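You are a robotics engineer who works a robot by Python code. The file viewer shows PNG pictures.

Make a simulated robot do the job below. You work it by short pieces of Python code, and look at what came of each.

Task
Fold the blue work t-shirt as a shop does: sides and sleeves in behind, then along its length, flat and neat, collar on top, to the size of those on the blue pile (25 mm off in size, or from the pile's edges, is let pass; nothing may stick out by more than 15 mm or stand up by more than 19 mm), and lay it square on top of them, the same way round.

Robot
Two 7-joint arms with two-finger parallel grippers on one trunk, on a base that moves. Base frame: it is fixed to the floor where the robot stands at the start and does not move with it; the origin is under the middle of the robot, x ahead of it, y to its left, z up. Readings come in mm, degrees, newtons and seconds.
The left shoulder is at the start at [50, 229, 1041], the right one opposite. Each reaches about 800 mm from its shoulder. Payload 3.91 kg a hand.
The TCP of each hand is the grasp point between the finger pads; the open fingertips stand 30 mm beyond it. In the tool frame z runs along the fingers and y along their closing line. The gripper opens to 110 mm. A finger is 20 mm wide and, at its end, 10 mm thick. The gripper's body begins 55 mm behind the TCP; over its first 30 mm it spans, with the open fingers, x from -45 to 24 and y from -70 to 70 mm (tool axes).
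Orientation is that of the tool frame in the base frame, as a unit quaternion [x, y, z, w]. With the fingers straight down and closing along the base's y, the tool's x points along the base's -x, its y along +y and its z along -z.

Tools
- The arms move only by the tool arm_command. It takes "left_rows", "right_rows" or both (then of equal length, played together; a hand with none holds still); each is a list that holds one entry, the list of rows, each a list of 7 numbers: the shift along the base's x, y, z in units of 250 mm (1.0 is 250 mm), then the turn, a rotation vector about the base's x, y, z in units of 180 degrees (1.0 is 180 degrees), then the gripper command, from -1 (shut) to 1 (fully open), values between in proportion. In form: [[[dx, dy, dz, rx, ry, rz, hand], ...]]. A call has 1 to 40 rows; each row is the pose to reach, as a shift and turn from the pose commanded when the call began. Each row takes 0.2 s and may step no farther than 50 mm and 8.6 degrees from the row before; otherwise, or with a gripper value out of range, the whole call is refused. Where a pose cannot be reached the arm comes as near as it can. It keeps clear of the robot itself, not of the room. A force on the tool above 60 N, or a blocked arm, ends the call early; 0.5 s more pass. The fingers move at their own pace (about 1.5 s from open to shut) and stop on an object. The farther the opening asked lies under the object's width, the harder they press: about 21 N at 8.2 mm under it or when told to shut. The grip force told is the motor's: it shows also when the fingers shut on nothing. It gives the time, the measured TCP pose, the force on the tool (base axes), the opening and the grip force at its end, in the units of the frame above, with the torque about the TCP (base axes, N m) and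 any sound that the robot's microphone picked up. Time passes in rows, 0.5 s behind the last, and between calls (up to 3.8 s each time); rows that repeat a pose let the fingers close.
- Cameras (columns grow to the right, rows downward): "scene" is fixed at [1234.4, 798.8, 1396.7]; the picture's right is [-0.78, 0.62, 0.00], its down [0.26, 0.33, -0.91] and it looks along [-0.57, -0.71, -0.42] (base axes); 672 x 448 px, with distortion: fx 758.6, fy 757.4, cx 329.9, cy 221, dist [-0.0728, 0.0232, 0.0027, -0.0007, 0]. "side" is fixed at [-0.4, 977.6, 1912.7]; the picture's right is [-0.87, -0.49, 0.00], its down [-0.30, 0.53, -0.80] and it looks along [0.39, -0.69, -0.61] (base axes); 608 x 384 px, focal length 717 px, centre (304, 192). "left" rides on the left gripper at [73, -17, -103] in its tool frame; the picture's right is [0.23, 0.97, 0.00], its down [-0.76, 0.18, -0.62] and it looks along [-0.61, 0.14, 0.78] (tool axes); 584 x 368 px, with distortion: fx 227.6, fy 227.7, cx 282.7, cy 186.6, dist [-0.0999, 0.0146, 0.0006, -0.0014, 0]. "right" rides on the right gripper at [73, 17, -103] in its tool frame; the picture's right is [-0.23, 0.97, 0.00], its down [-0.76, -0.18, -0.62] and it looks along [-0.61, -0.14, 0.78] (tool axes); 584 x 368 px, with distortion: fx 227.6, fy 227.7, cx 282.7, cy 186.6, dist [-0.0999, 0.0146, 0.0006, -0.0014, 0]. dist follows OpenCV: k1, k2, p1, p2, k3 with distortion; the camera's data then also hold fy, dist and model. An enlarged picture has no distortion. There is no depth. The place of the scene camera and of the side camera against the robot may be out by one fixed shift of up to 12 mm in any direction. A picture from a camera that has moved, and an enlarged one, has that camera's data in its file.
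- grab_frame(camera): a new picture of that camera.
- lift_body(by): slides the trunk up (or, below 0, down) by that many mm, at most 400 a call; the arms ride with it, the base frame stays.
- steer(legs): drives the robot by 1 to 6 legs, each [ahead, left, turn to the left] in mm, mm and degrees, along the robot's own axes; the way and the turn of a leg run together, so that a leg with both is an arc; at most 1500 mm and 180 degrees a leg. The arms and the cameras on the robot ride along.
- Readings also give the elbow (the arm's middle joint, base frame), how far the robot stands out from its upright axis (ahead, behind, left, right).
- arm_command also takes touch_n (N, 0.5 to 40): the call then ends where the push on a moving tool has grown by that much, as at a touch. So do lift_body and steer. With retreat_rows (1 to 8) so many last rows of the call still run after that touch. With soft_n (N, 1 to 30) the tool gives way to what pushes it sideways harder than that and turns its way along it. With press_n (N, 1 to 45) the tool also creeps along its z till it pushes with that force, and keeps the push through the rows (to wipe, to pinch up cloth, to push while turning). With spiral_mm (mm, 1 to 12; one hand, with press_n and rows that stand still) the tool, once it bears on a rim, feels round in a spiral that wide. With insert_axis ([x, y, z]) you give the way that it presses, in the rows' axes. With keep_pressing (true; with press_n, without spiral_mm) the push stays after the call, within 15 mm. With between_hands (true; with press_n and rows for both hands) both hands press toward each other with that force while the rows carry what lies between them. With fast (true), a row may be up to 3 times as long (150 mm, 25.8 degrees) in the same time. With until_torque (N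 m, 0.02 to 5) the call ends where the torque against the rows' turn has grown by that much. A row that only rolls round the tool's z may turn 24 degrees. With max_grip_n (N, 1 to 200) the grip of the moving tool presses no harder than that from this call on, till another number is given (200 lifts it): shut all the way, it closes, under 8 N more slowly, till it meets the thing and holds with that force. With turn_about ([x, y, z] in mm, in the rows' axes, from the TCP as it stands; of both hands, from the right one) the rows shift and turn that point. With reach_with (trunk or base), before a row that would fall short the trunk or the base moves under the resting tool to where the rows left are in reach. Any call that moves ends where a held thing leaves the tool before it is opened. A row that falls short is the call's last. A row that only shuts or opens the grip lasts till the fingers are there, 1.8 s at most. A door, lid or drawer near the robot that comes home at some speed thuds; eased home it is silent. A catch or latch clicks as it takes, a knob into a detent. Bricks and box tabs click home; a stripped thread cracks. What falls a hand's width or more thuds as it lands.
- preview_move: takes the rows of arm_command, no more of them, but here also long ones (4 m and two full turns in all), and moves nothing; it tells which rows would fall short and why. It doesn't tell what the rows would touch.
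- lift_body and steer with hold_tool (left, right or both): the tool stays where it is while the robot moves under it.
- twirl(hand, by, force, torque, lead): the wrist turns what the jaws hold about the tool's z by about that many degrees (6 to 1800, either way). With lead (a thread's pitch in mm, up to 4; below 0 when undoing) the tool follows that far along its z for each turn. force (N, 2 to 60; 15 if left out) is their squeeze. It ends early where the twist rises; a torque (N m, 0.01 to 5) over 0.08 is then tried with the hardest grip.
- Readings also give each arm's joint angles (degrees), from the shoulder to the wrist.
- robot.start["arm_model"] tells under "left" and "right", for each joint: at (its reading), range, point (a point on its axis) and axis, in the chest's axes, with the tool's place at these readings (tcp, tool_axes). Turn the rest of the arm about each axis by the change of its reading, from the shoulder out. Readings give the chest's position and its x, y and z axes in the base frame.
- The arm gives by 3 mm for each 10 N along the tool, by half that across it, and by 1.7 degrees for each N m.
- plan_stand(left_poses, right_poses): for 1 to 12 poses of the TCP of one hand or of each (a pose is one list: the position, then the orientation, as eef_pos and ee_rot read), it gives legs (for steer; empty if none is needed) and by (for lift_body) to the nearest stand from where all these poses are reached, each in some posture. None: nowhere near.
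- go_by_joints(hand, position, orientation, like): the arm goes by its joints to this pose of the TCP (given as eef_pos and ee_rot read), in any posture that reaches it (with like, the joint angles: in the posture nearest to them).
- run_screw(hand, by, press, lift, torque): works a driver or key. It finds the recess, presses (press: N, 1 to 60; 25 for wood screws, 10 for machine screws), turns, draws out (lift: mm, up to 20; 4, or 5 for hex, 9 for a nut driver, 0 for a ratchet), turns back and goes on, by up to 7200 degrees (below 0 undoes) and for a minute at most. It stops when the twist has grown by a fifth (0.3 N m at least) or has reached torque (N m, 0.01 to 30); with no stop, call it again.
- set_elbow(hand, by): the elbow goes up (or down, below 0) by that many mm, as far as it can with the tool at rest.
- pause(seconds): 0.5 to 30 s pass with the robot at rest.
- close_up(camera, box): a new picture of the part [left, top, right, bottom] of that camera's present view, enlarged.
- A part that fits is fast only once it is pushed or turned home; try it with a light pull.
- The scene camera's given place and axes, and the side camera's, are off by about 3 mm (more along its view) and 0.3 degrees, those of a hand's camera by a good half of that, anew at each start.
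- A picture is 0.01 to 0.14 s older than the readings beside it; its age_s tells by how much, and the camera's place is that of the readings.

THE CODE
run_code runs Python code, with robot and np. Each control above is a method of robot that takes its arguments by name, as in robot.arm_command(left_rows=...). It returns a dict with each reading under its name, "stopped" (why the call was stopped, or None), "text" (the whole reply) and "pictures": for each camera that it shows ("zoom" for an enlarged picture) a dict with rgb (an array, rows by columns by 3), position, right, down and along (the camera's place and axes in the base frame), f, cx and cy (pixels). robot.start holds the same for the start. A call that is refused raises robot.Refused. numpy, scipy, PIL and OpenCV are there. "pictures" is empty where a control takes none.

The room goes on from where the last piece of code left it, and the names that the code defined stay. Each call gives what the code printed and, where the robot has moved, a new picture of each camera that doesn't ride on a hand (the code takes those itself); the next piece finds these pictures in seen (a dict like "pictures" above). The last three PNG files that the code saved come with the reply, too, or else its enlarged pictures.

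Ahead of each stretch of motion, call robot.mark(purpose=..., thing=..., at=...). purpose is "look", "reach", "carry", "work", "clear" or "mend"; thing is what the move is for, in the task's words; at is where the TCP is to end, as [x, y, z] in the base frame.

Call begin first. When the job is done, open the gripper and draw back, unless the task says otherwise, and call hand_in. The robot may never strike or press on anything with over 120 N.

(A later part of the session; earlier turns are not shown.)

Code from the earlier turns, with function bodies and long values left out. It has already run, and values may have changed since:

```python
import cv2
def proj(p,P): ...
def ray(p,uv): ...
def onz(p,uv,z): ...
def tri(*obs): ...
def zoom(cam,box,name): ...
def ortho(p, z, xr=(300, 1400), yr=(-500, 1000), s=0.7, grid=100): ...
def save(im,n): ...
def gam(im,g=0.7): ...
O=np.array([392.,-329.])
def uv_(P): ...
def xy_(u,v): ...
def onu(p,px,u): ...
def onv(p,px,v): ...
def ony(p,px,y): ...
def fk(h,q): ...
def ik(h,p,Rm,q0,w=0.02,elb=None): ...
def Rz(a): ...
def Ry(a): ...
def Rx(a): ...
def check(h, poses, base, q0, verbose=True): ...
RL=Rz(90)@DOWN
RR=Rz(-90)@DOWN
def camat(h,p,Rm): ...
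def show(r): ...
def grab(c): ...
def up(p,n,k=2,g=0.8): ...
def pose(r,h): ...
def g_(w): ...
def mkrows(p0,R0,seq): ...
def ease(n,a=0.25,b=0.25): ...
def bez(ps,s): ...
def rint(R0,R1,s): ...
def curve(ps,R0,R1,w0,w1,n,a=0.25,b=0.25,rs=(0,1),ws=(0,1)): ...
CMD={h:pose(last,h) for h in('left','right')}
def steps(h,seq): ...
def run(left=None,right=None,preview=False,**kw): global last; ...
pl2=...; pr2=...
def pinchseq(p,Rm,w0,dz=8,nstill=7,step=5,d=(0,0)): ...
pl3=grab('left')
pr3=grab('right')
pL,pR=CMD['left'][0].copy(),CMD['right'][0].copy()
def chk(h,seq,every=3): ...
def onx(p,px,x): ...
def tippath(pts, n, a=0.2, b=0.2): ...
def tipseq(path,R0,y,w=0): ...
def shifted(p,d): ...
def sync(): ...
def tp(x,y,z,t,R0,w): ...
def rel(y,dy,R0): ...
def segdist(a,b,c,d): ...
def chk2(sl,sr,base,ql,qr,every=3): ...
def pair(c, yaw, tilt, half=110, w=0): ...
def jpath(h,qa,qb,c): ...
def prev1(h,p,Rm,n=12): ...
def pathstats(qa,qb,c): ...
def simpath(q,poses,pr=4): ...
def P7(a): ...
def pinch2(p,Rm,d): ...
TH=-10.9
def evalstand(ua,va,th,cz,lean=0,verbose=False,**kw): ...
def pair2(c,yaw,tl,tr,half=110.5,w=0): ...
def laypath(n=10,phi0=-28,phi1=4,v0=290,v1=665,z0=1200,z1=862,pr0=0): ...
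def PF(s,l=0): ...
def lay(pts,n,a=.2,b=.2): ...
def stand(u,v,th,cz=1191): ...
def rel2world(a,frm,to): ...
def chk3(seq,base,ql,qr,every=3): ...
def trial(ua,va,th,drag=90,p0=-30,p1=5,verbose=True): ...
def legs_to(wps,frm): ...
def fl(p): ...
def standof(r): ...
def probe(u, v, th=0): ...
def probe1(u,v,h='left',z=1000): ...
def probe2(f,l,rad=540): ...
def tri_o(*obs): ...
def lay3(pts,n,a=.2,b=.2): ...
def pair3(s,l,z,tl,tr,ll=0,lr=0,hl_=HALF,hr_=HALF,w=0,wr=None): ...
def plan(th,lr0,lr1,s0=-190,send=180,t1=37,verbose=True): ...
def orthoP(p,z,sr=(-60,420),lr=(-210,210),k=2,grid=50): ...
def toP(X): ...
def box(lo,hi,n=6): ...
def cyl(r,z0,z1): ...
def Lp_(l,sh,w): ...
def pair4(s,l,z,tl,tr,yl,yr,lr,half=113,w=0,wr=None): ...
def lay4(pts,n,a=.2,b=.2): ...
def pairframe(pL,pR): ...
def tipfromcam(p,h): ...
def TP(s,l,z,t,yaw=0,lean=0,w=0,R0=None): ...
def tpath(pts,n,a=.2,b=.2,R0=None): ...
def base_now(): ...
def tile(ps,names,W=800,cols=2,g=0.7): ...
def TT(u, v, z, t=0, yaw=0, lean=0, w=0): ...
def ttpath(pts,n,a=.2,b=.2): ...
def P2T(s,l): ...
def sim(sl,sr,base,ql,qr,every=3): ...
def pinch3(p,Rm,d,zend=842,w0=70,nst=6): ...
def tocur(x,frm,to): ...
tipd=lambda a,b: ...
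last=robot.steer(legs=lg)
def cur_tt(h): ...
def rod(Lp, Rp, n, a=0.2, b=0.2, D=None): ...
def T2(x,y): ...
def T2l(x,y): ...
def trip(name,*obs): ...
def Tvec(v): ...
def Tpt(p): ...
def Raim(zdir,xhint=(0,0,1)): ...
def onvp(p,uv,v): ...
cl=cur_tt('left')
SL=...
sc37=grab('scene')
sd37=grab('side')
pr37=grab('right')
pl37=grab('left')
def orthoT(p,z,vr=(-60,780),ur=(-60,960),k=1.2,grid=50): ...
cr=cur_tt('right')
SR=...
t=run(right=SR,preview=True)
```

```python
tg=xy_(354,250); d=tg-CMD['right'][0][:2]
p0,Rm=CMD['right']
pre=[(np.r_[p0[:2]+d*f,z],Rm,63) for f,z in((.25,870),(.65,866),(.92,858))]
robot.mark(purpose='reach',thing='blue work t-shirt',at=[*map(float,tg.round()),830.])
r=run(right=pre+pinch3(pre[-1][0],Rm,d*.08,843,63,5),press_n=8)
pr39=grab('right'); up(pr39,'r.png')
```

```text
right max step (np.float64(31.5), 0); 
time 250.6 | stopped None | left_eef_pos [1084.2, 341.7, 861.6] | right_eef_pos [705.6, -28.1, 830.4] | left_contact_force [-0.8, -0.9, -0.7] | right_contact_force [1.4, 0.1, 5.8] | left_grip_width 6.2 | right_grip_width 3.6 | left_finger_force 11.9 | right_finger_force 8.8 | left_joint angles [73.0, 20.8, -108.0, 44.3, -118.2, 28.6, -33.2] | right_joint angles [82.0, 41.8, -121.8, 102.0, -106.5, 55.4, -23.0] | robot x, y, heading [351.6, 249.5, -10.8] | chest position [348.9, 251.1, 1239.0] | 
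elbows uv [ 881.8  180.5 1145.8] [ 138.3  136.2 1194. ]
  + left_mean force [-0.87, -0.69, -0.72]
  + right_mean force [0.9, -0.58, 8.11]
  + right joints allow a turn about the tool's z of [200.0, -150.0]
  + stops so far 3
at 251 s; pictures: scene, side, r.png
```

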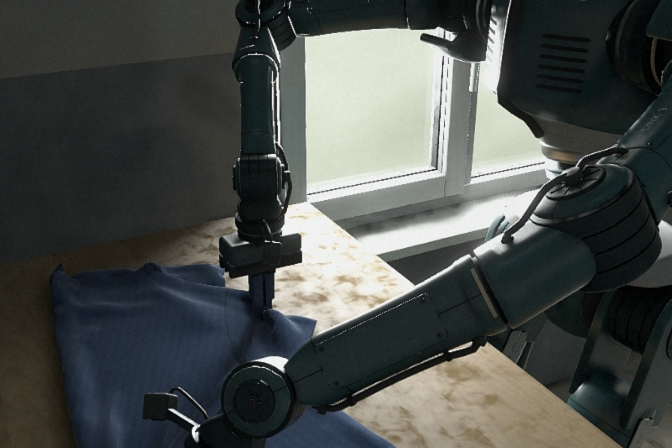

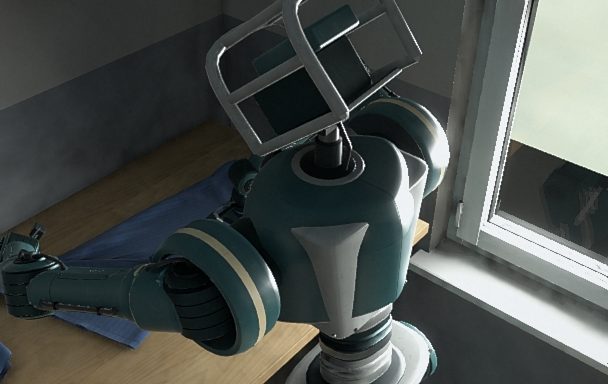

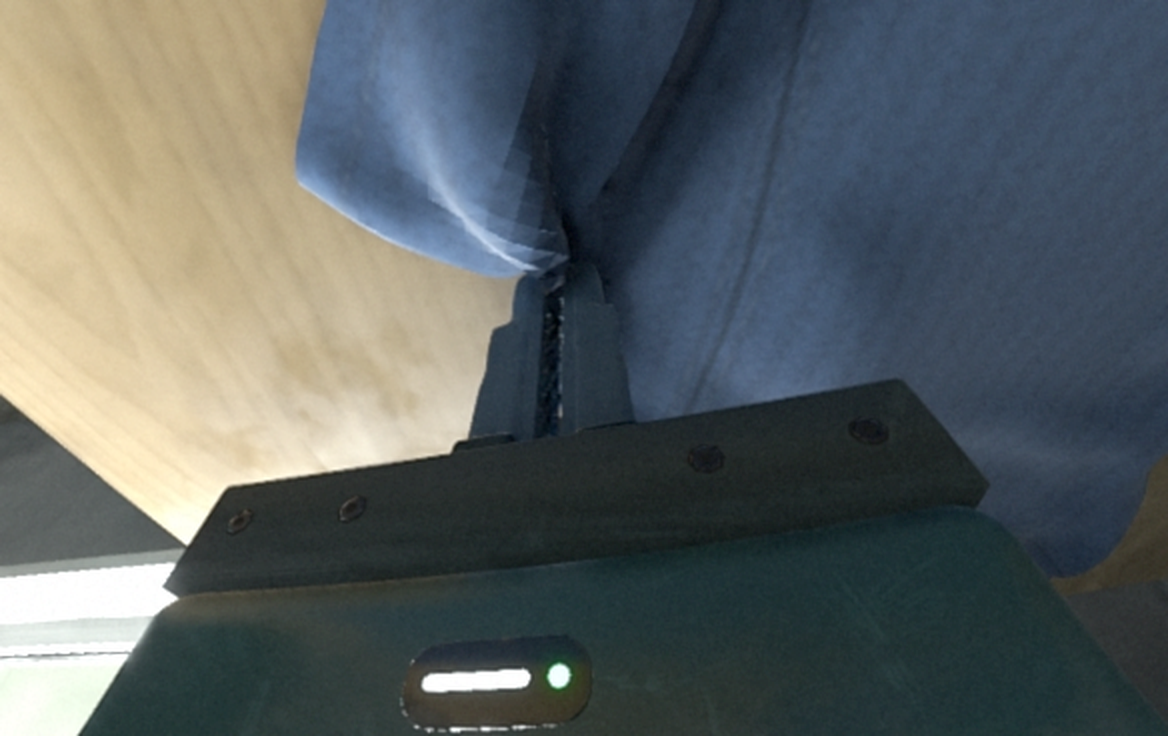

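```python
sync(); cr=cur_tt('right')
SR=ttpath([cr,(348,295,920,5,180,0,0),(315,440,1065,25,180,0,0),(270,595,1080,52,180,-3,0),(255,685,1000,68,180,-5,0)],18)
sim(None,SR,base_now(),last['left_joint angles'],last['right_joint angles'],6)
t=run(right=SR,preview=True)
if 'every row is in reach' in t:
    robot.mark(purpose='mend',thing='blue work t-shirt',at=[float(x) for x in SR[-1][0].round()])
    r=run(right=SR)
    sc40=grab('scene'); pr40=grab('right')
    z40=zoom('scene',[0,180,300,400],'z1.png'); save(gam(cv2.resize(z40['rgb'],None,fx=2,fy=2,interpolation=cv2.INTER_CUBIC),0.5),'o2.png')
    save(gam(orthoT(sc40,800),0.6),'o1.png')
```

```text
5 L [792. 552. 862.] [  73.   21. -108.   44. -118.   29.  -33.] e0 el [ 883.  179. 1146.] | R [342. 319. 996.] [ 101.   48. -114.  107.  -95.   68.  -31.] e0 el [ 114.  117. 1272.] gap 462
11 L [792. 552. 862.] [  73.   21. -108.   44. -118.   29.  -33.] e0 el [ 883.  179. 1146.] | R [ 286.  519. 1100.] [ 102.   42. -109.   79. -111.   50.  -41.] e0 el [ 139.  137. 1284.] gap 522
17 L [792. 552. 862.] [  73.   21. -108.   44. -118.   29.  -33.] e0 el [ 883.  179. 1146.] | R [ 258.  657. 1011.] [  78.   16. -105.   21. -142.   11.  -23.] e0 el [ 268.  194. 1169.] gap 525
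right max step (np.float64(45.9), np.float64(7.8)); every row is in reach
right max step (np.float64(45.9), np.float64(7.8)); 
time 254.8 | stopped None | left_eef_pos [1084.5, 341.2, 861.3] | right_eef_pos [1083.8, -200.7, 1007.5] | left_contact_force [-0.3, -1.3, -0.4] | right_contact_force [-0.1, 1.0, -1.7] | left_grip_width 6.2 | right_grip_width 3.5 | left_finger_force 12.0 | right_finger_force 8.1 | left_joint angles [73.3, 21.1, -108.0, 44.9, -118.3, 28.9, -32.9] | right_joint angles [77.9, 16.5, -104.7, 23.0, -141.1, 11.4, -24.7] | robot x, y, heading [351.6, 249.5, -10.8] | chest position [349.4, 250.8, 1235.8] | 
elbows uv [ 883.2  181.3 1145.2] [ 262.3  193.1 1168. ]
  + right joints allow a turn about the tool's z of [240.0, -190.0]
  + stops so far 3
at 255 s; pictures: scene, side, z1.png, o2.png, o1.png
```

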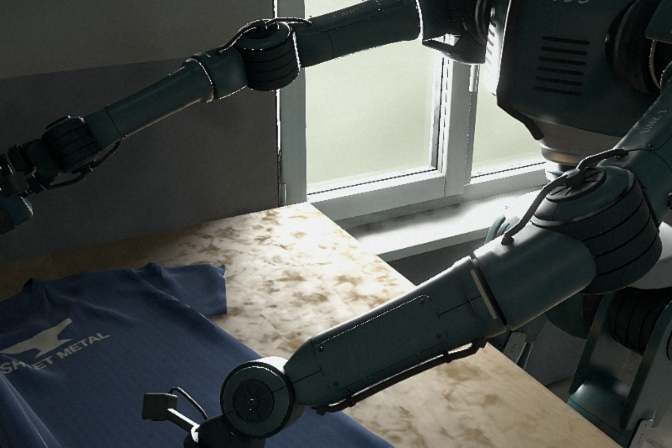

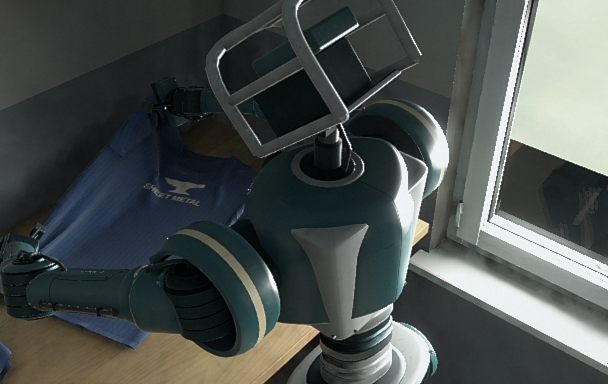

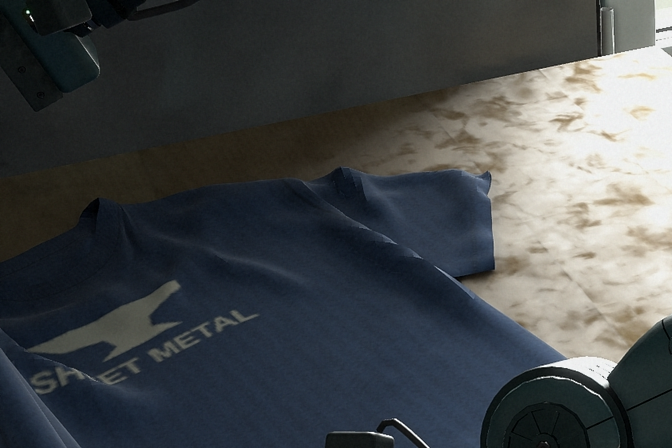

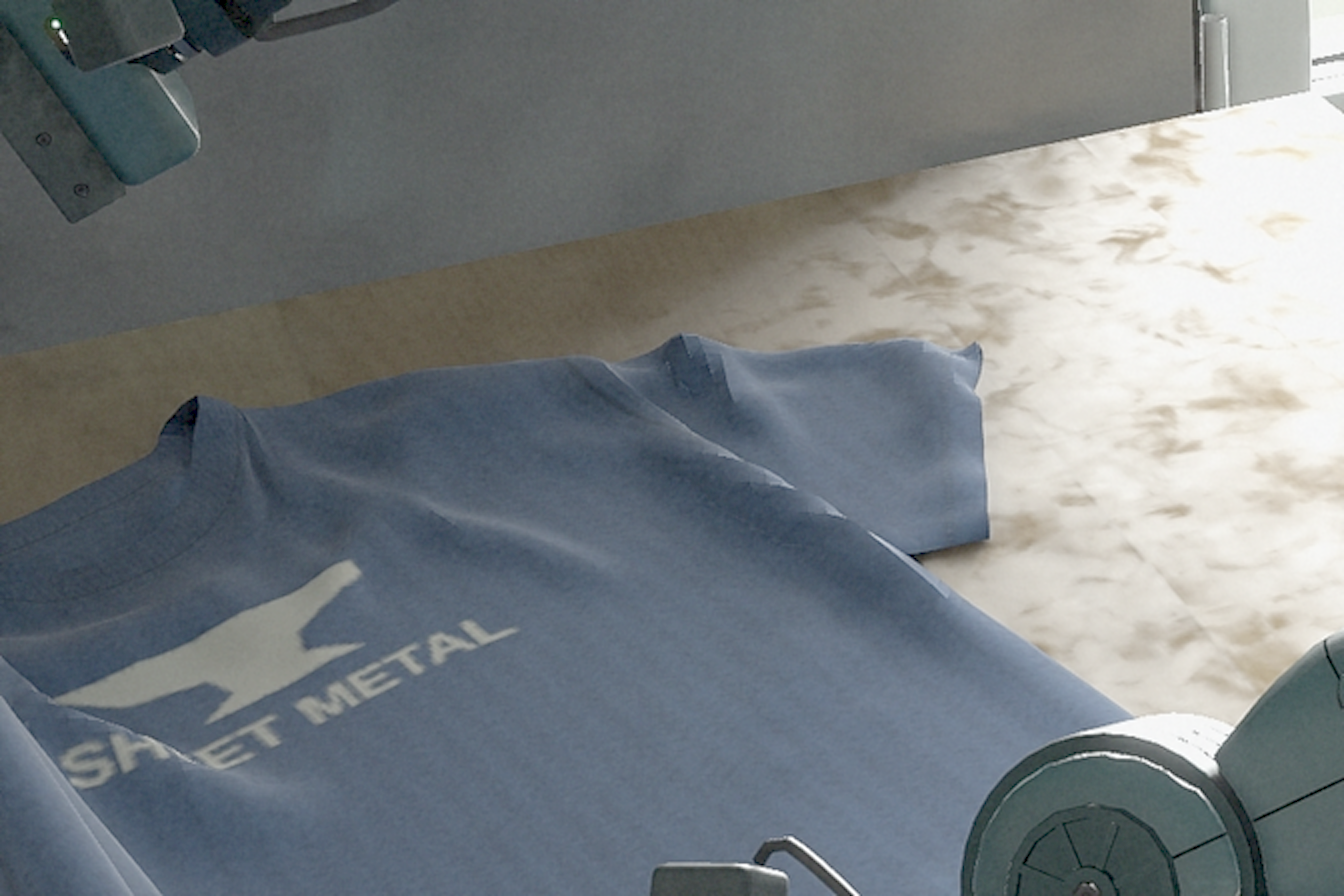

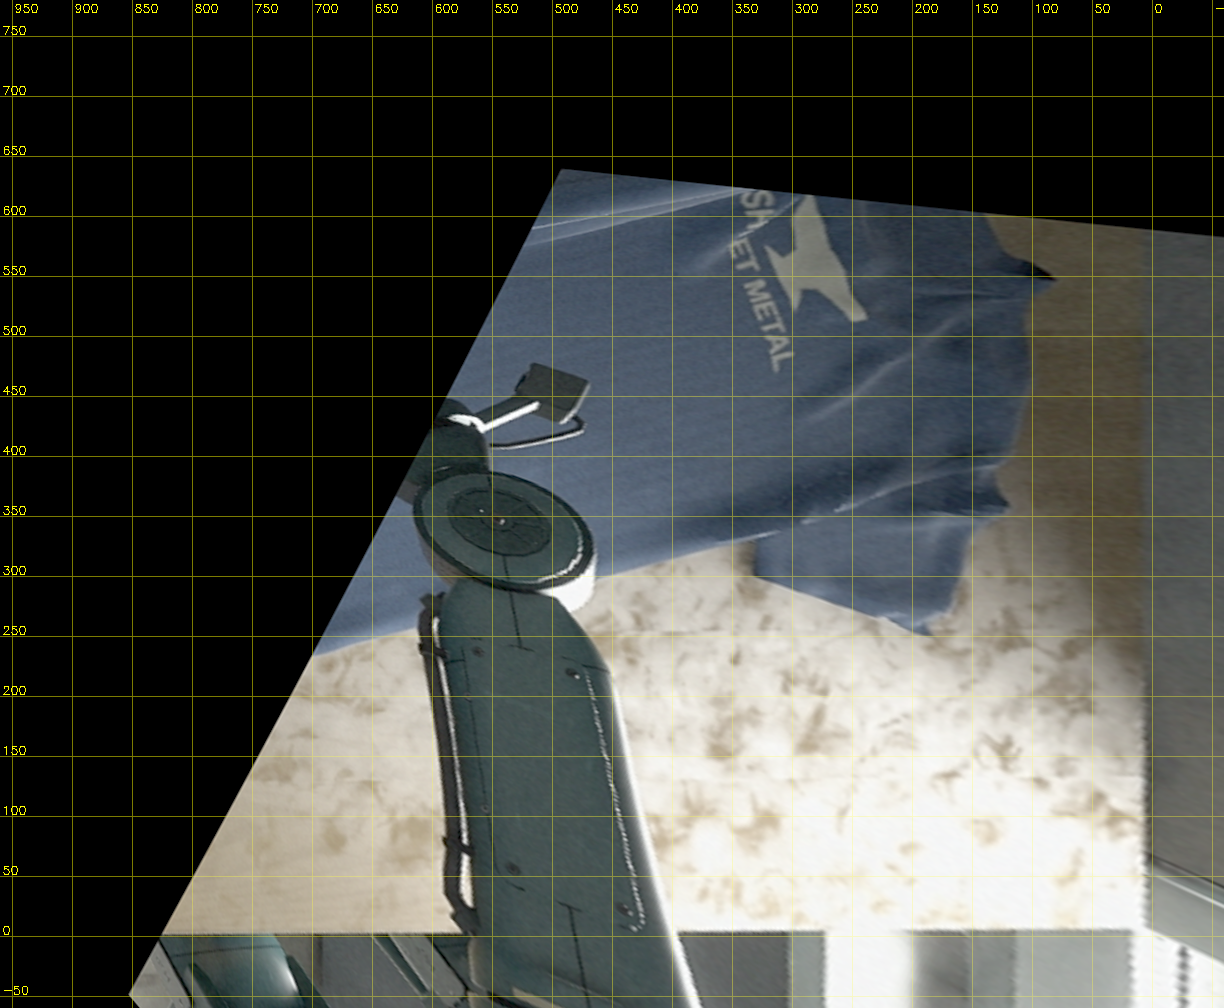

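```python
cl=cur_tt('left'); cr=cur_tt('right'); print(np.round(cl),np.round(cr))
SR=ttpath([cr,(265,672,900,64,180,-5,0)],4,.25,.25)
SR+=[TT(265,672,895,64,180,-5,22),TT(265,670,898,64,180,-5,40)]
SR+=ttpath([(265,670,898,64,180,-5,45),(240,620,950,52,182,-6,60),(170,530,935,25,188,-10,70),(130,482,850,0,194,-12,70)],14,.15,.25)
SL=ttpath([cl,(789,573,822,40,7,0,0)],2)+[TT(789,574,825,40,7,0,22),TT(795,575,830,40,7,0,40)]
SL+=ttpath([(795,575,830,40,7,0,44),(815,555,885,36,8,0,55),(790,450,925,18,11,0,70),(735,360,900,3,14,0,70),(722,347,850,0,14,0,70)],16,.15,.3)
sim(SL,SR,base_now(),last['left_joint angles'],last['right_joint angles'],5)
t=run(SL,SR,preview=True)
```

```text
[789. 572. 839.  40.   7.  -0.   0.] [ 255.  685. 1000.   68.  180.   -5.    0.]
 4 L [798. 555. 859.] [  73.   21. -107.   43. -115.   28.  -37.] e0 el [ 883.  180. 1142.] | R [269. 630. 914.] [  68.    8. -102.    8. -144.    5.  -24.] e17 el [ 309.  184. 1114.] gap 509
 9 L [804. 483. 944.] [  86.   36. -107.   72. -106.   51.  -34.] e0 el [ 956.  160. 1213.] | R [242. 595. 968.] [  80.   30. -102.   48. -130.   30.  -40.] e0 el [ 192.  171. 1181.] gap 542
14 L [742. 366. 937.] [  88.   35. -108.   88.  -95.   69.  -22.] e0 el [ 955.  161. 1222.] | R [167. 509. 956.] [  84.   38. -102.   50. -101.   58.  -78.] e0 el [ 160.  155. 1205.] gap 548
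19 L [722. 347. 880.] [  82.   31. -109.   83.  -94.   66.  -22.] e0 el [ 933.  171. 1192.] | R [138. 474. 882.] [  74.   18.  -98.    8.  -92.   69. -111.] e11 el [ 255.  187. 1150.] gap 497
left max step (np.float64(29.4), np.float64(4.9)); right max step (np.float64(33.1), np.float64(7.1)); right hand would fall short: row 2, 3, 4, 5, 6, 7, 18, 19, 20 (row 2: the arm is stretched; short by 11.0 mm and 0.0 degrees; the last pose is in reach with the trunk moved by -100.0 mm; with reach_with the robot looks for a place from which the rows are in reach)
at 255 s; pictures: scene, side
```

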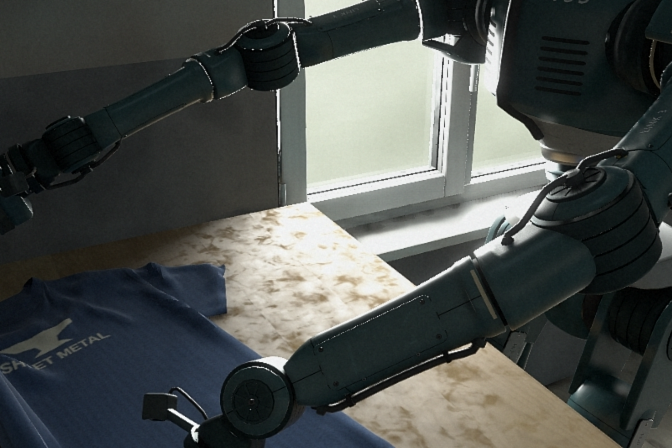

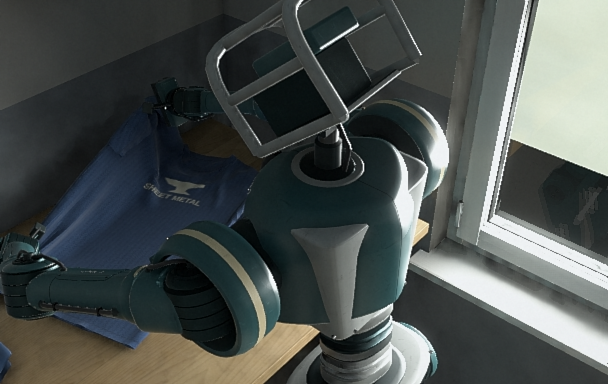

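```python
def Rp_(psi,lean,R0): return Rz(TH+psi)@Rx(lean)@R0
def TPn(u,v,z,psi,lean,R0,w=70):
    A=Rp_(psi,lean,R0); return (np.r_[xy_(u,v),z]-30*A[:,2],A,w)
ql0=np.array(last['left_joint angles']); qr0=np.array(last['right_joint angles'])
for (ub,th) in[(560,0),(560,8),(560,12),(530,6),(510,5)]:
    B=stand(ub,-143,th,1236); print('=== base',ub,th)
    for lean in(0,-10):
        _,qr,w=sim(None,[TPn(125,480,800,14,lean,RR)],B,ql0,np.array([80,35,-110,50,-95,55,-70.]),0); print(' pinch lean',lean,'err %.0f'%w,qr.round())
    for v,t in((170,30),(170,45),(170,55),(220,40)):
        L=ttpath([(722,347,800,0,14,0,0),(760,380,1100,15,7,0,0),(800,v,1322,t,0,0,0),(800,v+200,1180,t,0,0,0),(800,v+360,1055,t,0,0,0)],24)
        Rr=ttpath([(125,470,800,0,194,-10,0),(145,420,1100,15,187,-10,0),(170,v,1322,t,180,-10,0),(170,v+200,1180,t,180,-10,0),(170,v+360,1055,t,180,-10,0)],24)
        q=qr.copy(); mu=1e9; wo=0; qa=[]
        for x in Rr:
            _,q,w=sim(None,[x],B,ql0,q,0); wo=max(wo,w); el=uv_(Rz(B[2])@fk('right',q)[2][3]+np.array([B[0],B[1],B[3]])); qa.append(q)
            if el[1]>-40: mu=min(mu,el[0])
        _,_,wl=sim(L,None,B,ql0,q,0); qa=np.array(qa)
        print('  top v',v,'tilt',t,'errR %.0f errL %.0f'%(wo,wl),'min elbow u %.0f'%mu,'max q1,q2,q6',qa[:,[0,1,5]].max(0).round())
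```

```text
=== base 560 0
 pinch lean 0 err 25 [  69.   22.  -96.    8.  -79.   64. -120.]
 pinch lean -10 err 12 [  69.   19. -101.    8.  -85.   62. -113.]
  top v 170 tilt 30 errR 147 errL 0 min elbow u 40 max q1,q2,q6 [169.  80. 114.]
  top v 170 tilt 45 errR 157 errL 0 min elbow u 31 max q1,q2,q6 [147.  89. 114.]
  top v 170 tilt 55 errR 164 errL 5 min elbow u 34 max q1,q2,q6 [145.  96. 113.]
  top v 220 tilt 40 errR 141 errL 0 min elbow u 32 max q1,q2,q6 [141.  81. 113.]
=== base 560 8
 pinch lean 0 err 7 [  67.   31.  -93.    8.  -77.   67. -122.]
 pinch lean -10 err 0 [  70.   37. -104.   27.  -84.   61. -103.]
  top v 170 tilt 30 errR 0 errL 0 min elbow u 38 max q1,q2,q6 [143. 132. 114.]
  top v 170 tilt 45 errR 0 errL 0 min elbow u 31 max q1,q2,q6 [128. 103. 114.]
  top v 170 tilt 55 errR 0 errL 0 min elbow u 31 max q1,q2,q6 [141. 106. 114.]
  top v 220 tilt 40 errR 0 errL 0 min elbow u 35 max q1,q2,q6 [160. 135. 114.]
=== base 560 12
 pinch lean 0 err 0 [  66.   39.  -94.   14.  -75.   67. -120.]
 pinch lean -10 err 0 [  71.   47. -106.   37.  -84.   59.  -99.]
  top v 170 tilt 30 errR 0 errL 0 min elbow u 41 max q1,q2,q6 [121. 113. 114.]
  top v 170 tilt 45 errR 0 errL 0 min elbow u 36 max q1,q2,q6 [128. 110. 114.]
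  top v 170 tilt 55 errR 0 errL 0 min elbow u 36 max q1,q2,q6 [135. 113. 114.]
  top v 220 tilt 40 errR 0 errL 0 min elbow u 38 max q1,q2,q6 [127. 102. 114.]
=== base 530 6
 pinch lean 0 err 5 [  68.   26.  -94.    8.  -78.   68. -118.]
 pinch lean -10 err 0 [  71.   33. -105.   29.  -86.   62.  -99.]
  top v 170 tilt 30 errR 38 errL 0 min elbow u 7 max q1,q2,q6 [169.  82. 114.]
  top v 170 tilt 45 errR 0 errL 0 min elbow u 1 max q1,q2,q6 [138. 108. 114.]
  top v 170 tilt 55 errR 0 errL 0 min elbow u 1 max q1,q2,q6 [144.  98. 114.]
  top v 220 tilt 40 errR 0 errL 0 min elbow u 6 max q1,q2,q6 [155.  84. 114.]
=== base 510 5
 pinch lean 0 err 3 [  68.   24.  -95.    8.  -79.   68. -116.]
 pinch lean -10 err 0 [  72.   31. -106.   30.  -87.   62.  -96.]
  top v 170 tilt 30 errR 21 errL 0 min elbow u -10 max q1,q2,q6 [169.  78. 114.]
  top v 170 tilt 45 errR 6 errL 0 min elbow u -19 max q1,q2,q6 [169.  87. 114.]
  top v 170 tilt 55 errR 2 errL 0 min elbow u -22 max q1,q2,q6 [146.  93. 113.]
  top v 220 tilt 40 errR 0 errL 0 min elbow u -10 max q1,q2,q6 [142.  80. 114.]
at 255 s; pictures: none, as the robot has not moved
```

```python
Bn=base_now(); S4=stand(560,-147,12,Bn[3])
hR=TPn(150,470,880,14,-8,RR); hL=TPn(722,350,880,14,0,RL)
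pR_=rel2world(hR,S4,Bn); pL_=rel2world(hL,S4,Bn); print(uv_(pR_[0]),uv_(pL_[0]))
SR=ttpath([cr,(265,660,925,66,180,-5,0)],3,.25,.25)
SR+=[TT(265,660,922,66,180,-5,22),TT(265,658,924,66,180,-5,40)]
SR+=curve([SR[-1][0],SR[-1][0]+Tvec((-20,-110,70)),pR_[0]+[0,0,70],pR_[0]],SR[-1][1],pR_[1],45,70,14,a=.15)
SL=ttpath([cl,(789,572,824,40,7,0,0)],2)+[TT(789,573,826,40,7,0,22),TT(795,574,831,40,7,0,40)]
SL+=curve([SL[-1][0],SL[-1][0]+Tvec((35,-20,90)),pL_[0]+[0,0,70],pL_[0]],SL[-1][1],pL_[1],44,70,15,a=.15)
sim(SL,SR,base_now(),last['left_joint angles'],last['right_joint angles'],6)
t=run(SL,SR,preview=True)
if 'every row is in reach' in t:
    robot.mark(purpose='clear',thing='blue work t-shirt',at=[float(x) for x in pR_[0].round()])
    r=run(SL,SR)
    robot.mark(purpose='reach',thing='blue work t-shirt',at=[float(x) for x in hR[0].round()])
    last=robot.steer(legs=legs_to([S4[:3]],last['robot x, y, heading'])); show(last); sync()
    pl41=grab('left'); pr41=grab('right'); sc41=grab('scene'); sd41=grab('side')
    save(tile([pl41,pr41],['left','right'],W=900),'o3.png')
    save(gam(orthoT(sc41,800),0.6),'o1.png'); save(gam(orthoT(sd41,800),0.7),'o2.png')
```

```text
[ 37.  367.6 909.7] [617.3 368.3 910. ]
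 5 L [799. 547. 876.] [  75.   23. -107.   48. -113.   33.  -39.] e0 el [ 897.  179. 1157.] | R [266. 624. 941.] [  75.   20. -112.   33. -163.   16.    5.] e1 el [ 245.  185. 1152.] gap 516
11 L [709. 445. 944.] [  87.   26. -107.   75. -102.   61.  -32.] e0 el [ 911.  184. 1217.] | R [157. 470. 977.] [ 103.   49. -131.   76.  -99.   38.  -53.] e0 el [ 108.  111. 1270.] gap 533
17 L [618. 368. 914.] [  84.   15. -105.   72.  -91.   72.  -29.] e0 el [ 850.  200. 1197.] | R [ 37. 368. 915.] [  94.   53. -130.   58.  -75.   61.  -90.] e0 el [  93.   97. 1238.] gap 551
18 L [617. 368. 910.] [  83.   14. -105.   71.  -91.   72.  -30.] e0 el [ 848.  200. 1194.] | R [ 37. 368. 910.] [  93.   52. -130.   56.  -75.   61.  -91.] e0 el [  96.  101. 1235.] gap 551
left max step (np.float64(26.5), np.float64(3.4)); right max step (np.float64(34.5), np.float64(5.9)); every row is in reach
left max step (np.float64(26.5), np.float64(3.4)); right max step (np.float64(34.5), np.float64(5.9)); 
time 259.6 | stopped None | left_eef_pos [870.7, 207.6, 909.3] | right_eef_pos [757.8, -362.6, 906.2] | left_contact_force [-0.4, -0.2, 0.0] | right_contact_force [-0.5, -0.5, -0.4] | left_grip_width 70.9 | right_grip_width 68.4 | left_finger_force 0.1 | right_finger_force 0.1 | left_joint angles [82.7, 14.6, -104.8, 71.4, -91.6, 72.1, -29.5] | right_joint angles [90.1, 53.1, -123.8, 55.5, -77.9, 62.8, -90.8] | robot x, y, heading [351.6, 249.5, -10.8] | chest position [349.3, 250.9, 1235.5] | 
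elbows uv [ 849.3  200.8 1191.9] [  93.9   97.  1225. ]
  + left joints allow a turn about the tool's z of [140.0, -200.0]
  + right joints allow a turn about the tool's z of [260.0, -80.0]
  + stops so far 3
time 261.2 | stopped None | left_eef_pos [870.6, 315.6, 909.5] | right_eef_pos [877.3, -265.5, 906.5] | left_contact_force [-0.2, 0.0, -0.2] | right_contact_force [-0.3, -0.6, -0.4] | left_grip_width 70.9 | right_grip_width 68.4 | left_finger_force 0.0 | right_finger_force 0.0 | left_joint angles [82.7, 14.6, -104.7, 71.4, -91.6, 72.1, -29.5] | right_joint angles [90.1, 53.0, -123.8, 55.4, -78.0, 62.9, -90.7] | robot x, y, heading [348.3, 250.9, 0.9] | chest position [351.1, 250.6, 1235.6] | 
elbows uv [ 915.3  136.3 1192. ] [ 155.7  190.1 1225.1]
  + stops so far 3
at 261 s; pictures: scene, side, o3.png, o1.png, o2.png
```

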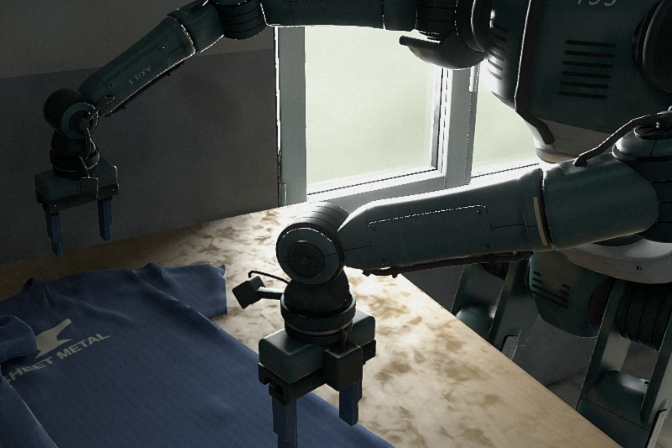

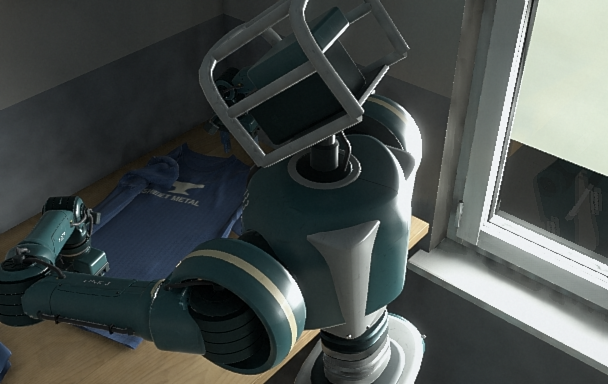

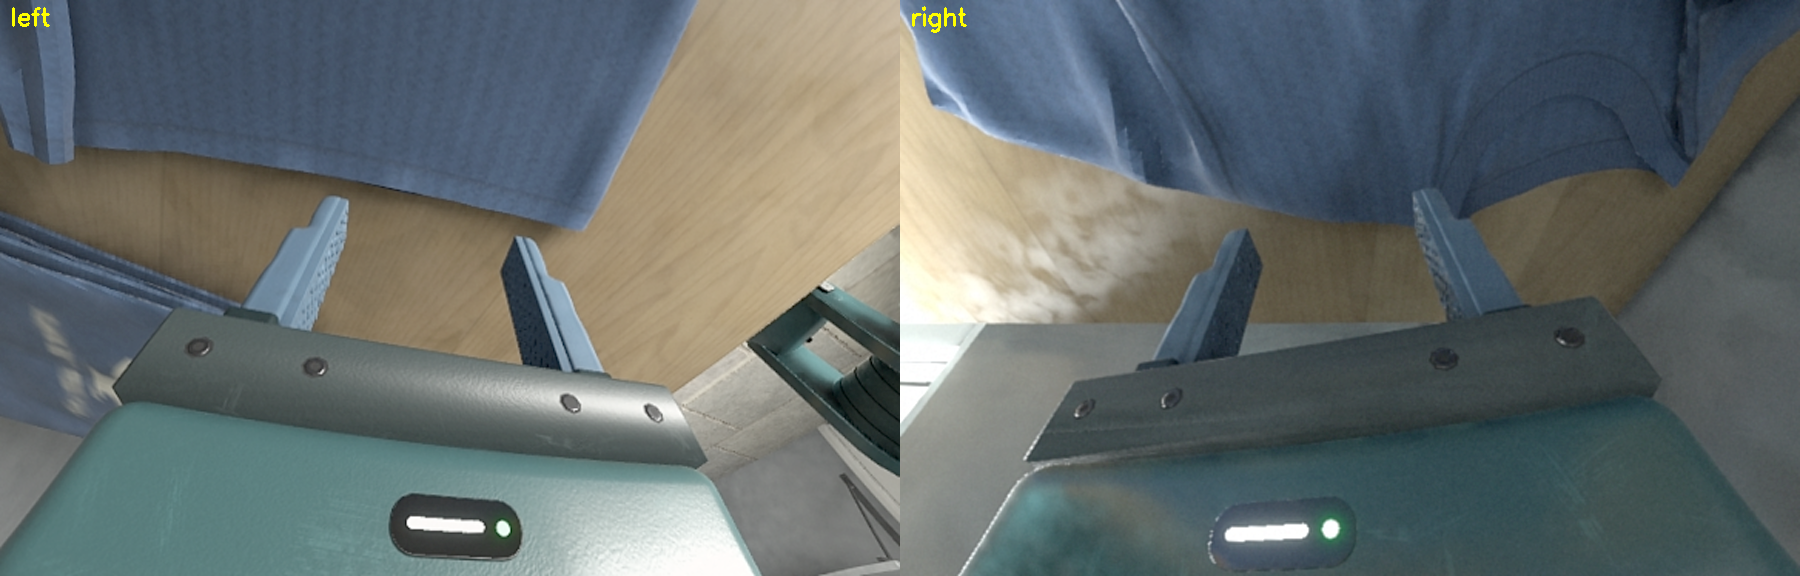

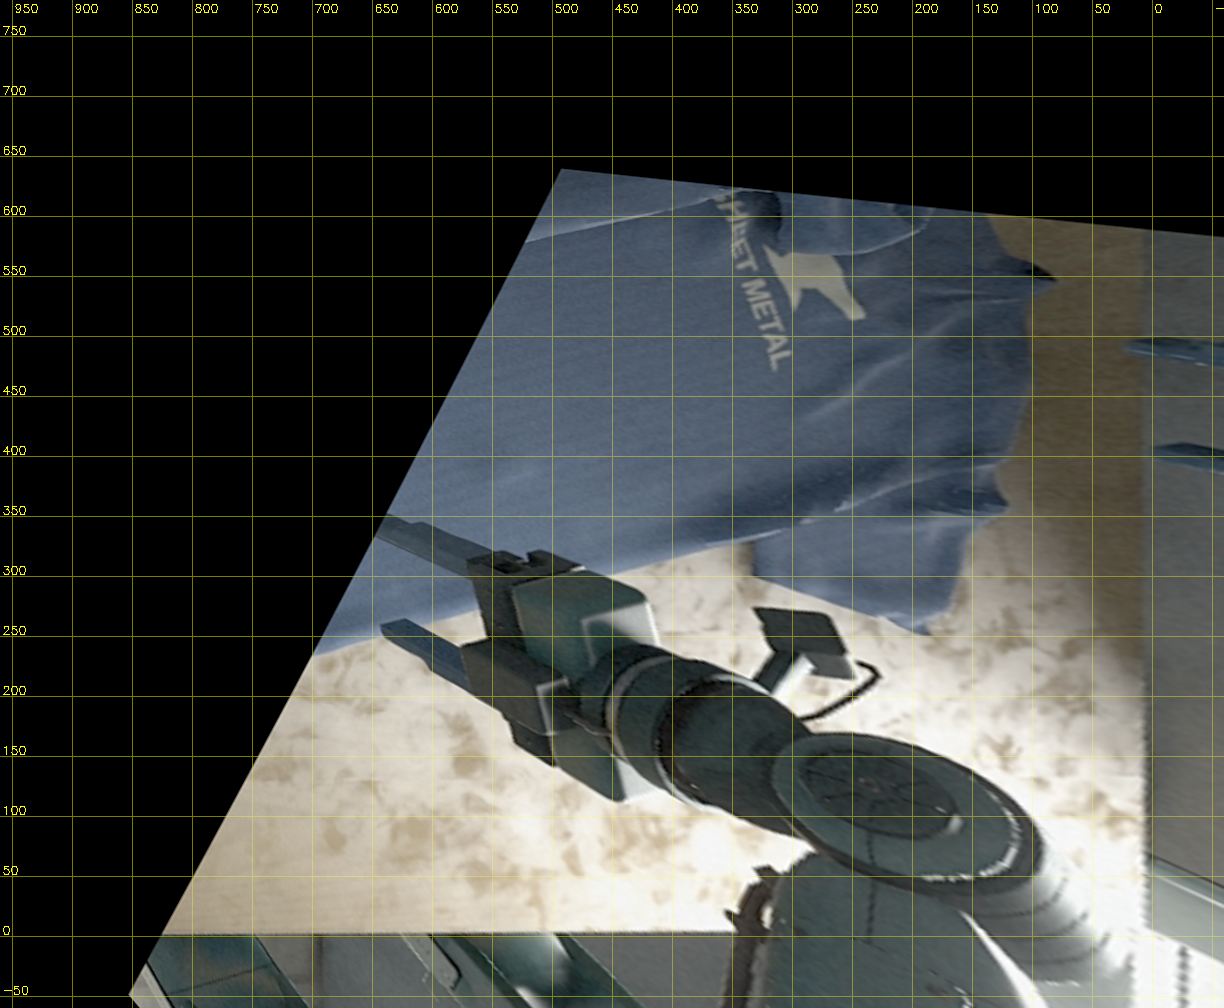

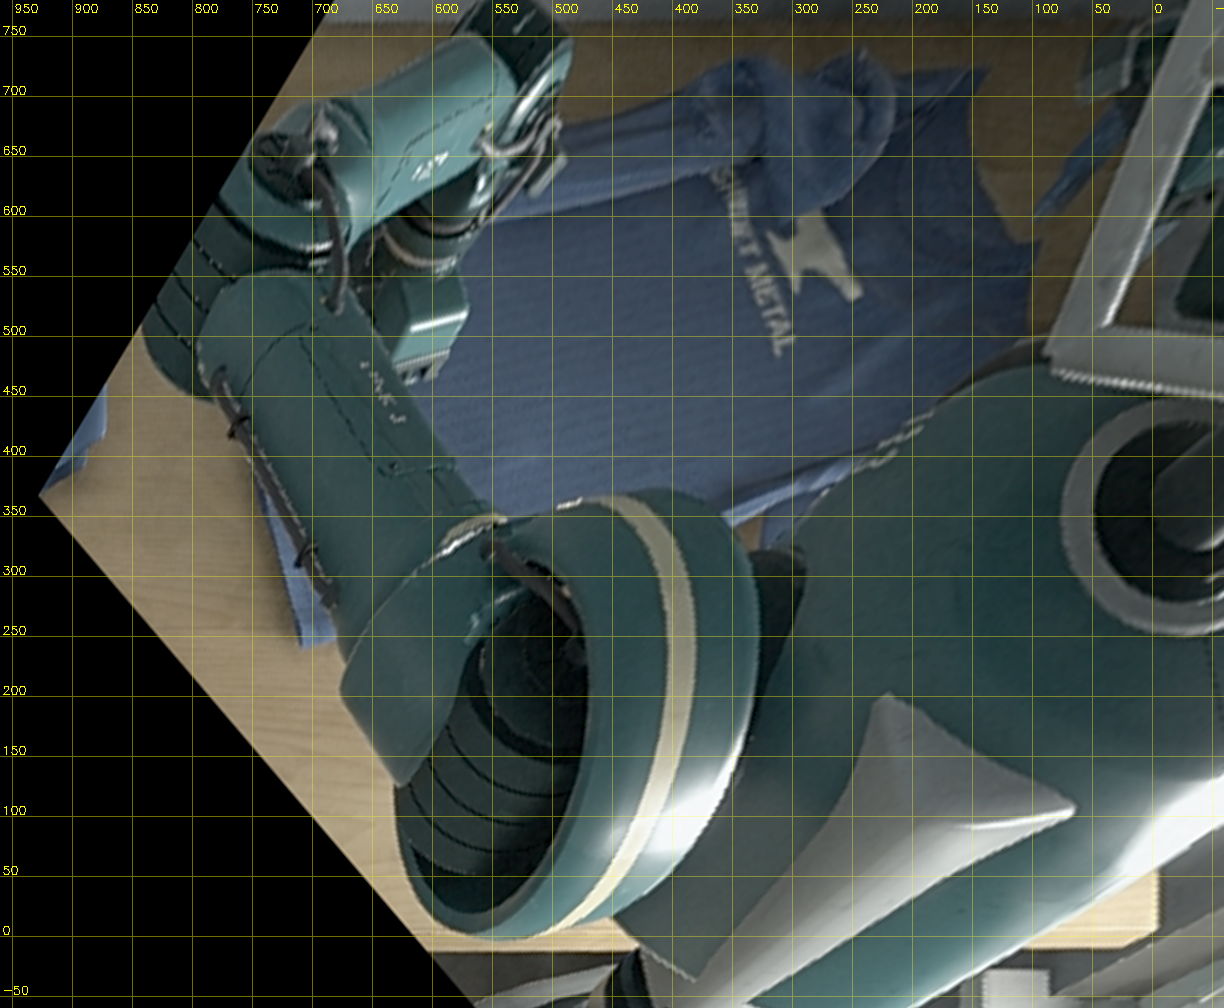

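```python
def mark(im,P,xr,yr,s,col=(255,0,0)):
    im=np.ascontiguousarray(im); c=(int((yr[1]-P[1])*s),int((xr[1]-P[0])*s)); cv2.drawMarker(im,c,col,cv2.MARKER_CROSS,18,1); return im
zl42=zoom('left',[30,30,430,200],'z1.png'); zr42=zoom('right',[130,0,540,200],'z1.png')
s=2.6
xr=(520,850); a=mark(gam(ortho(pr3,800,xr=xr,yr=(-380,-190),s=s,grid=20),0.6),pR,xr,(-380,-190),s)
xr=(740,1070); b=gam(ortho(zr42,800,xr=xr,yr=(-380,-190),s=s,grid=20),0.6)
a2=mark(gam(ortho(pr2,800,xr=(520,850),yr=(-380,-190),s=s,grid=20),0.6),pR,(520,850),(-380,-190),s)
save(np.concatenate([a2,a,b],1),'o1.png')
xr=(520,850); a=mark(gam(ortho(pl3,800,xr=xr,yr=(240,400),s=s,grid=20),0.6),pL,xr,(240,400),s)
a2=mark(gam(ortho(pl2,800,xr=xr,yr=(240,400),s=s,grid=20),0.6),pL,xr,(240,400),s)
xr=(730,1060); b=gam(ortho(zl42,800,xr=xr,yr=(220,380),s=s,grid=20),0.6)
save(np.concatenate([a2,a,b],1),'o2.png')
save(gam(cv2.resize(zr42['rgb'],None,fx=2.2,fy=2.2,interpolation=cv2.INTER_CUBIC),0.7),'o3.png')
```

```text
at 261 s; pictures: o1.png, o2.png, o3.png
```

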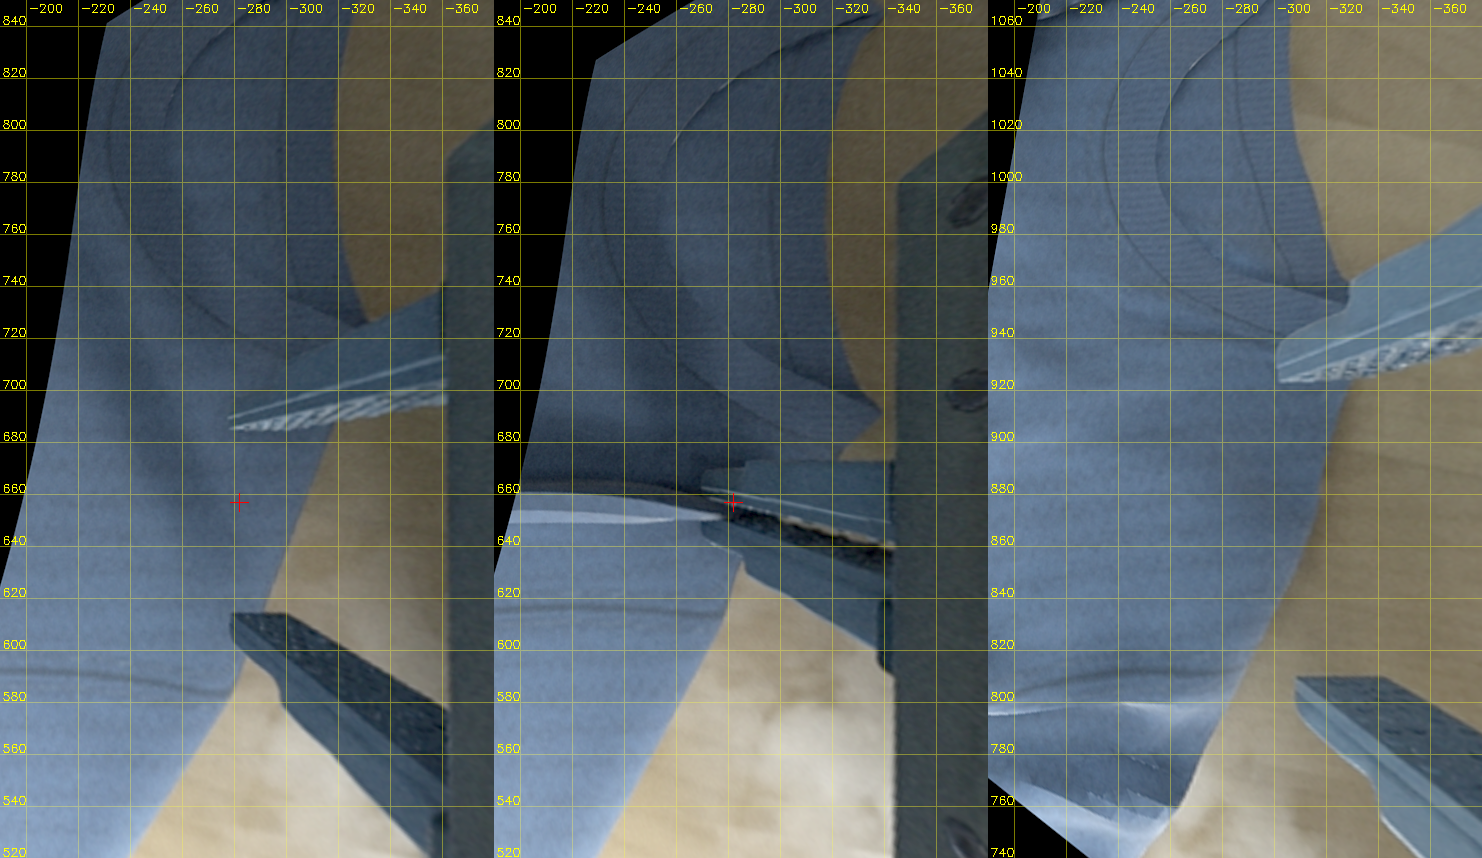

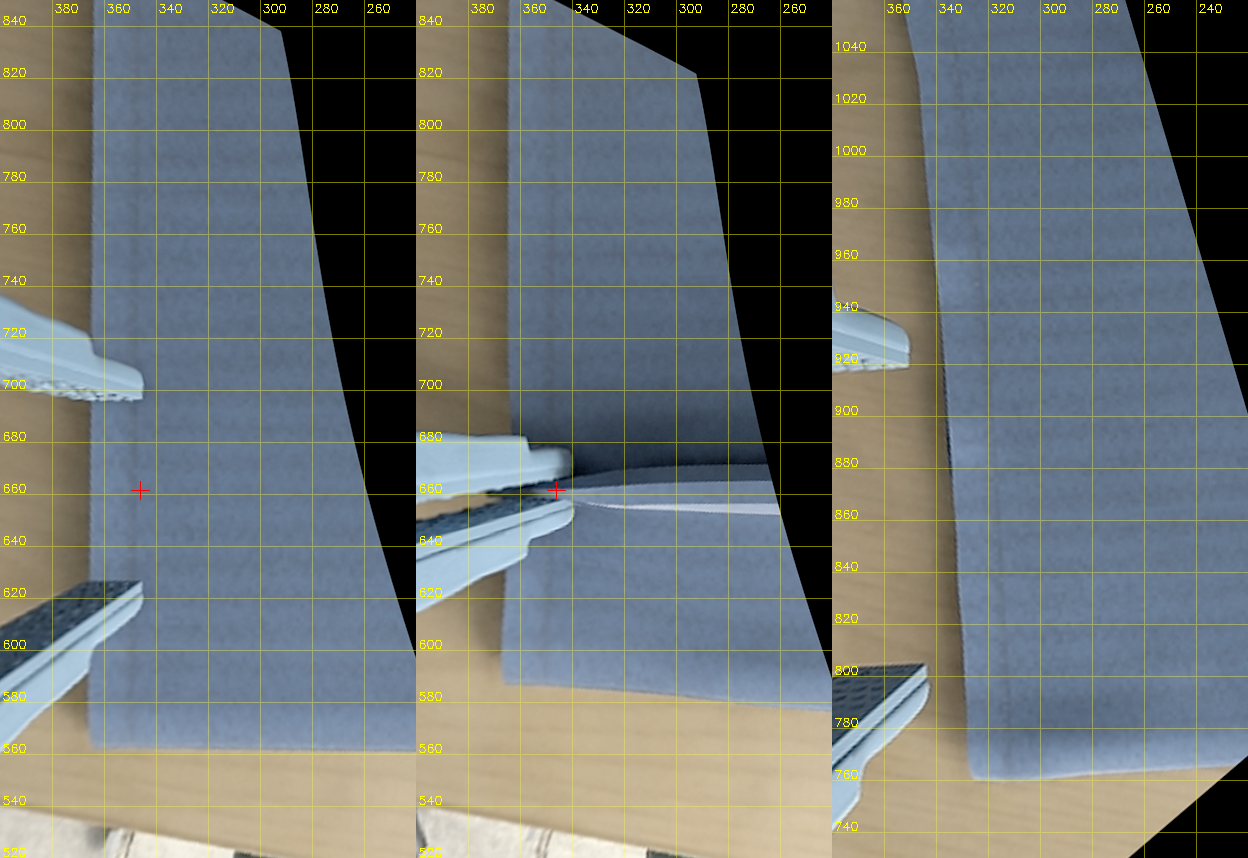

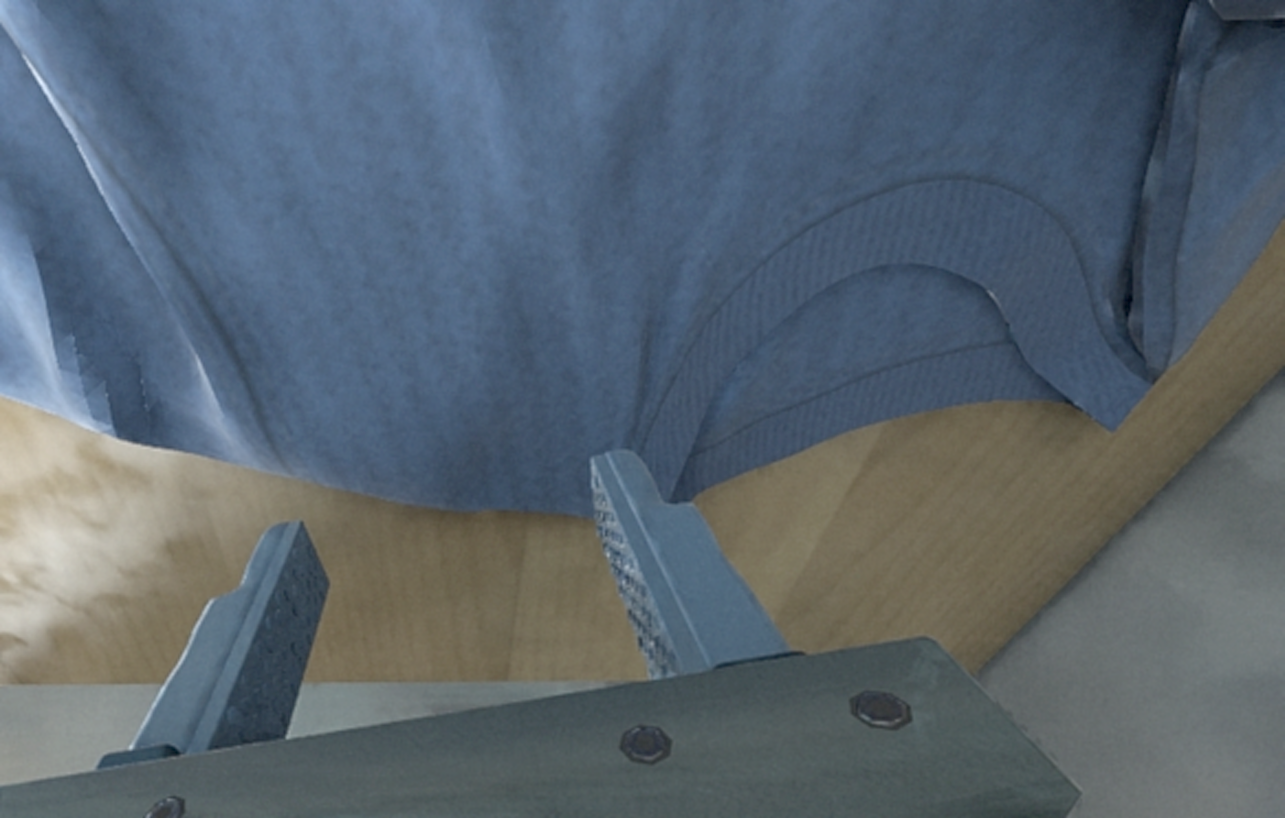

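```python
RmR=Rp_(14,-11,RR); RmL=Rp_(14,0,RL)
tR=np.array([892.,-296,800])-30*RmR[:,2]; tL=np.array([873.4,316,800])-30*RmL[:,2]
def down_pinch(h,t,Rm,up=13,w0=70,n=4,nst=6):
    pe=t-up*Rm[:,2]; p0,R0=CMD[h]
    s=curve([p0,np.r_[pe[:2],(p0[2]+pe[2])/2]-np.r_[Rm[:2,2]*30,0],pe],R0,Rm,w0,w0,n,.2,.3)
    return s+[(pe,Rm,w0)]*nst+[(pe,Rm,w) for w in list(range(w0-7,27,-7))+[0,0,0]]
SL=down_pinch('left',tL,RmL); SR=down_pinch('right',tR,RmR)
t=run([(tL,RmL,70)],[(tR-np.array([0,0,4.]),RmR,70)],preview=True)
if 'every row is in reach' in t:
    robot.mark(purpose='reach',thing='blue work t-shirt',at=[float(x) for x in tR.round()])
    r=run(SL,SR,press_n=8)
    pl43=grab('left'); pr43=grab('right')
    save(tile([pl43,pr43],['left','right'],W=900),'o3.png')
    a=gam(ortho(pr43,800,xr=(740,1070),yr=(-380,-190),s=s,grid=20),0.6); b=gam(ortho(pl43,800,xr=(740,1070),yr=(220,380),s=s,grid=20),0.6)
    save(np.concatenate([b,a],1),'o1.png')
```

```text
left max step (np.float64(79.6), np.float64(0.2)); right max step (np.float64(86.0), np.float64(3.3)); every row is in reach
left max step (np.float64(21.9), np.float64(0.1)); right max step (np.float64(23.0), np.float64(1.1)); 
time 266.8 | stopped None | left_eef_pos [873.1, 315.3, 831.4] | right_eef_pos [892.6, -290.2, 832.2] | left_contact_force [-0.4, 0.4, 8.2] | right_contact_force [-0.5, -0.6, 7.7] | left_grip_width 6.1 | right_grip_width 4.2 | left_finger_force 15.7 | right_finger_force 21.1 | left_joint angles [74.3, 10.2, -106.9, 60.7, -94.9, 65.1, -33.9] | right_joint angles [73.4, 40.9, -118.8, 29.0, -72.0, 57.5, -102.4] | robot x, y, heading [348.3, 250.9, 0.9] | chest position [349.8, 251.1, 1235.7] | 
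elbows uv [ 891.5  134.7 1147. ] [ 209.   212.3 1156. ]
  + left_mean force [-0.43, -0.12, 8.07]
  + right_mean force [-0.96, 0.01, 8.45]
  + left joints allow a turn about the tool's z of [130.0, -210.0]
  + right joints allow a turn about the tool's z of [280.0, -70.0]
  + stops so far 3
at 267 s; pictures: scene, side, o3.png, o1.png
```

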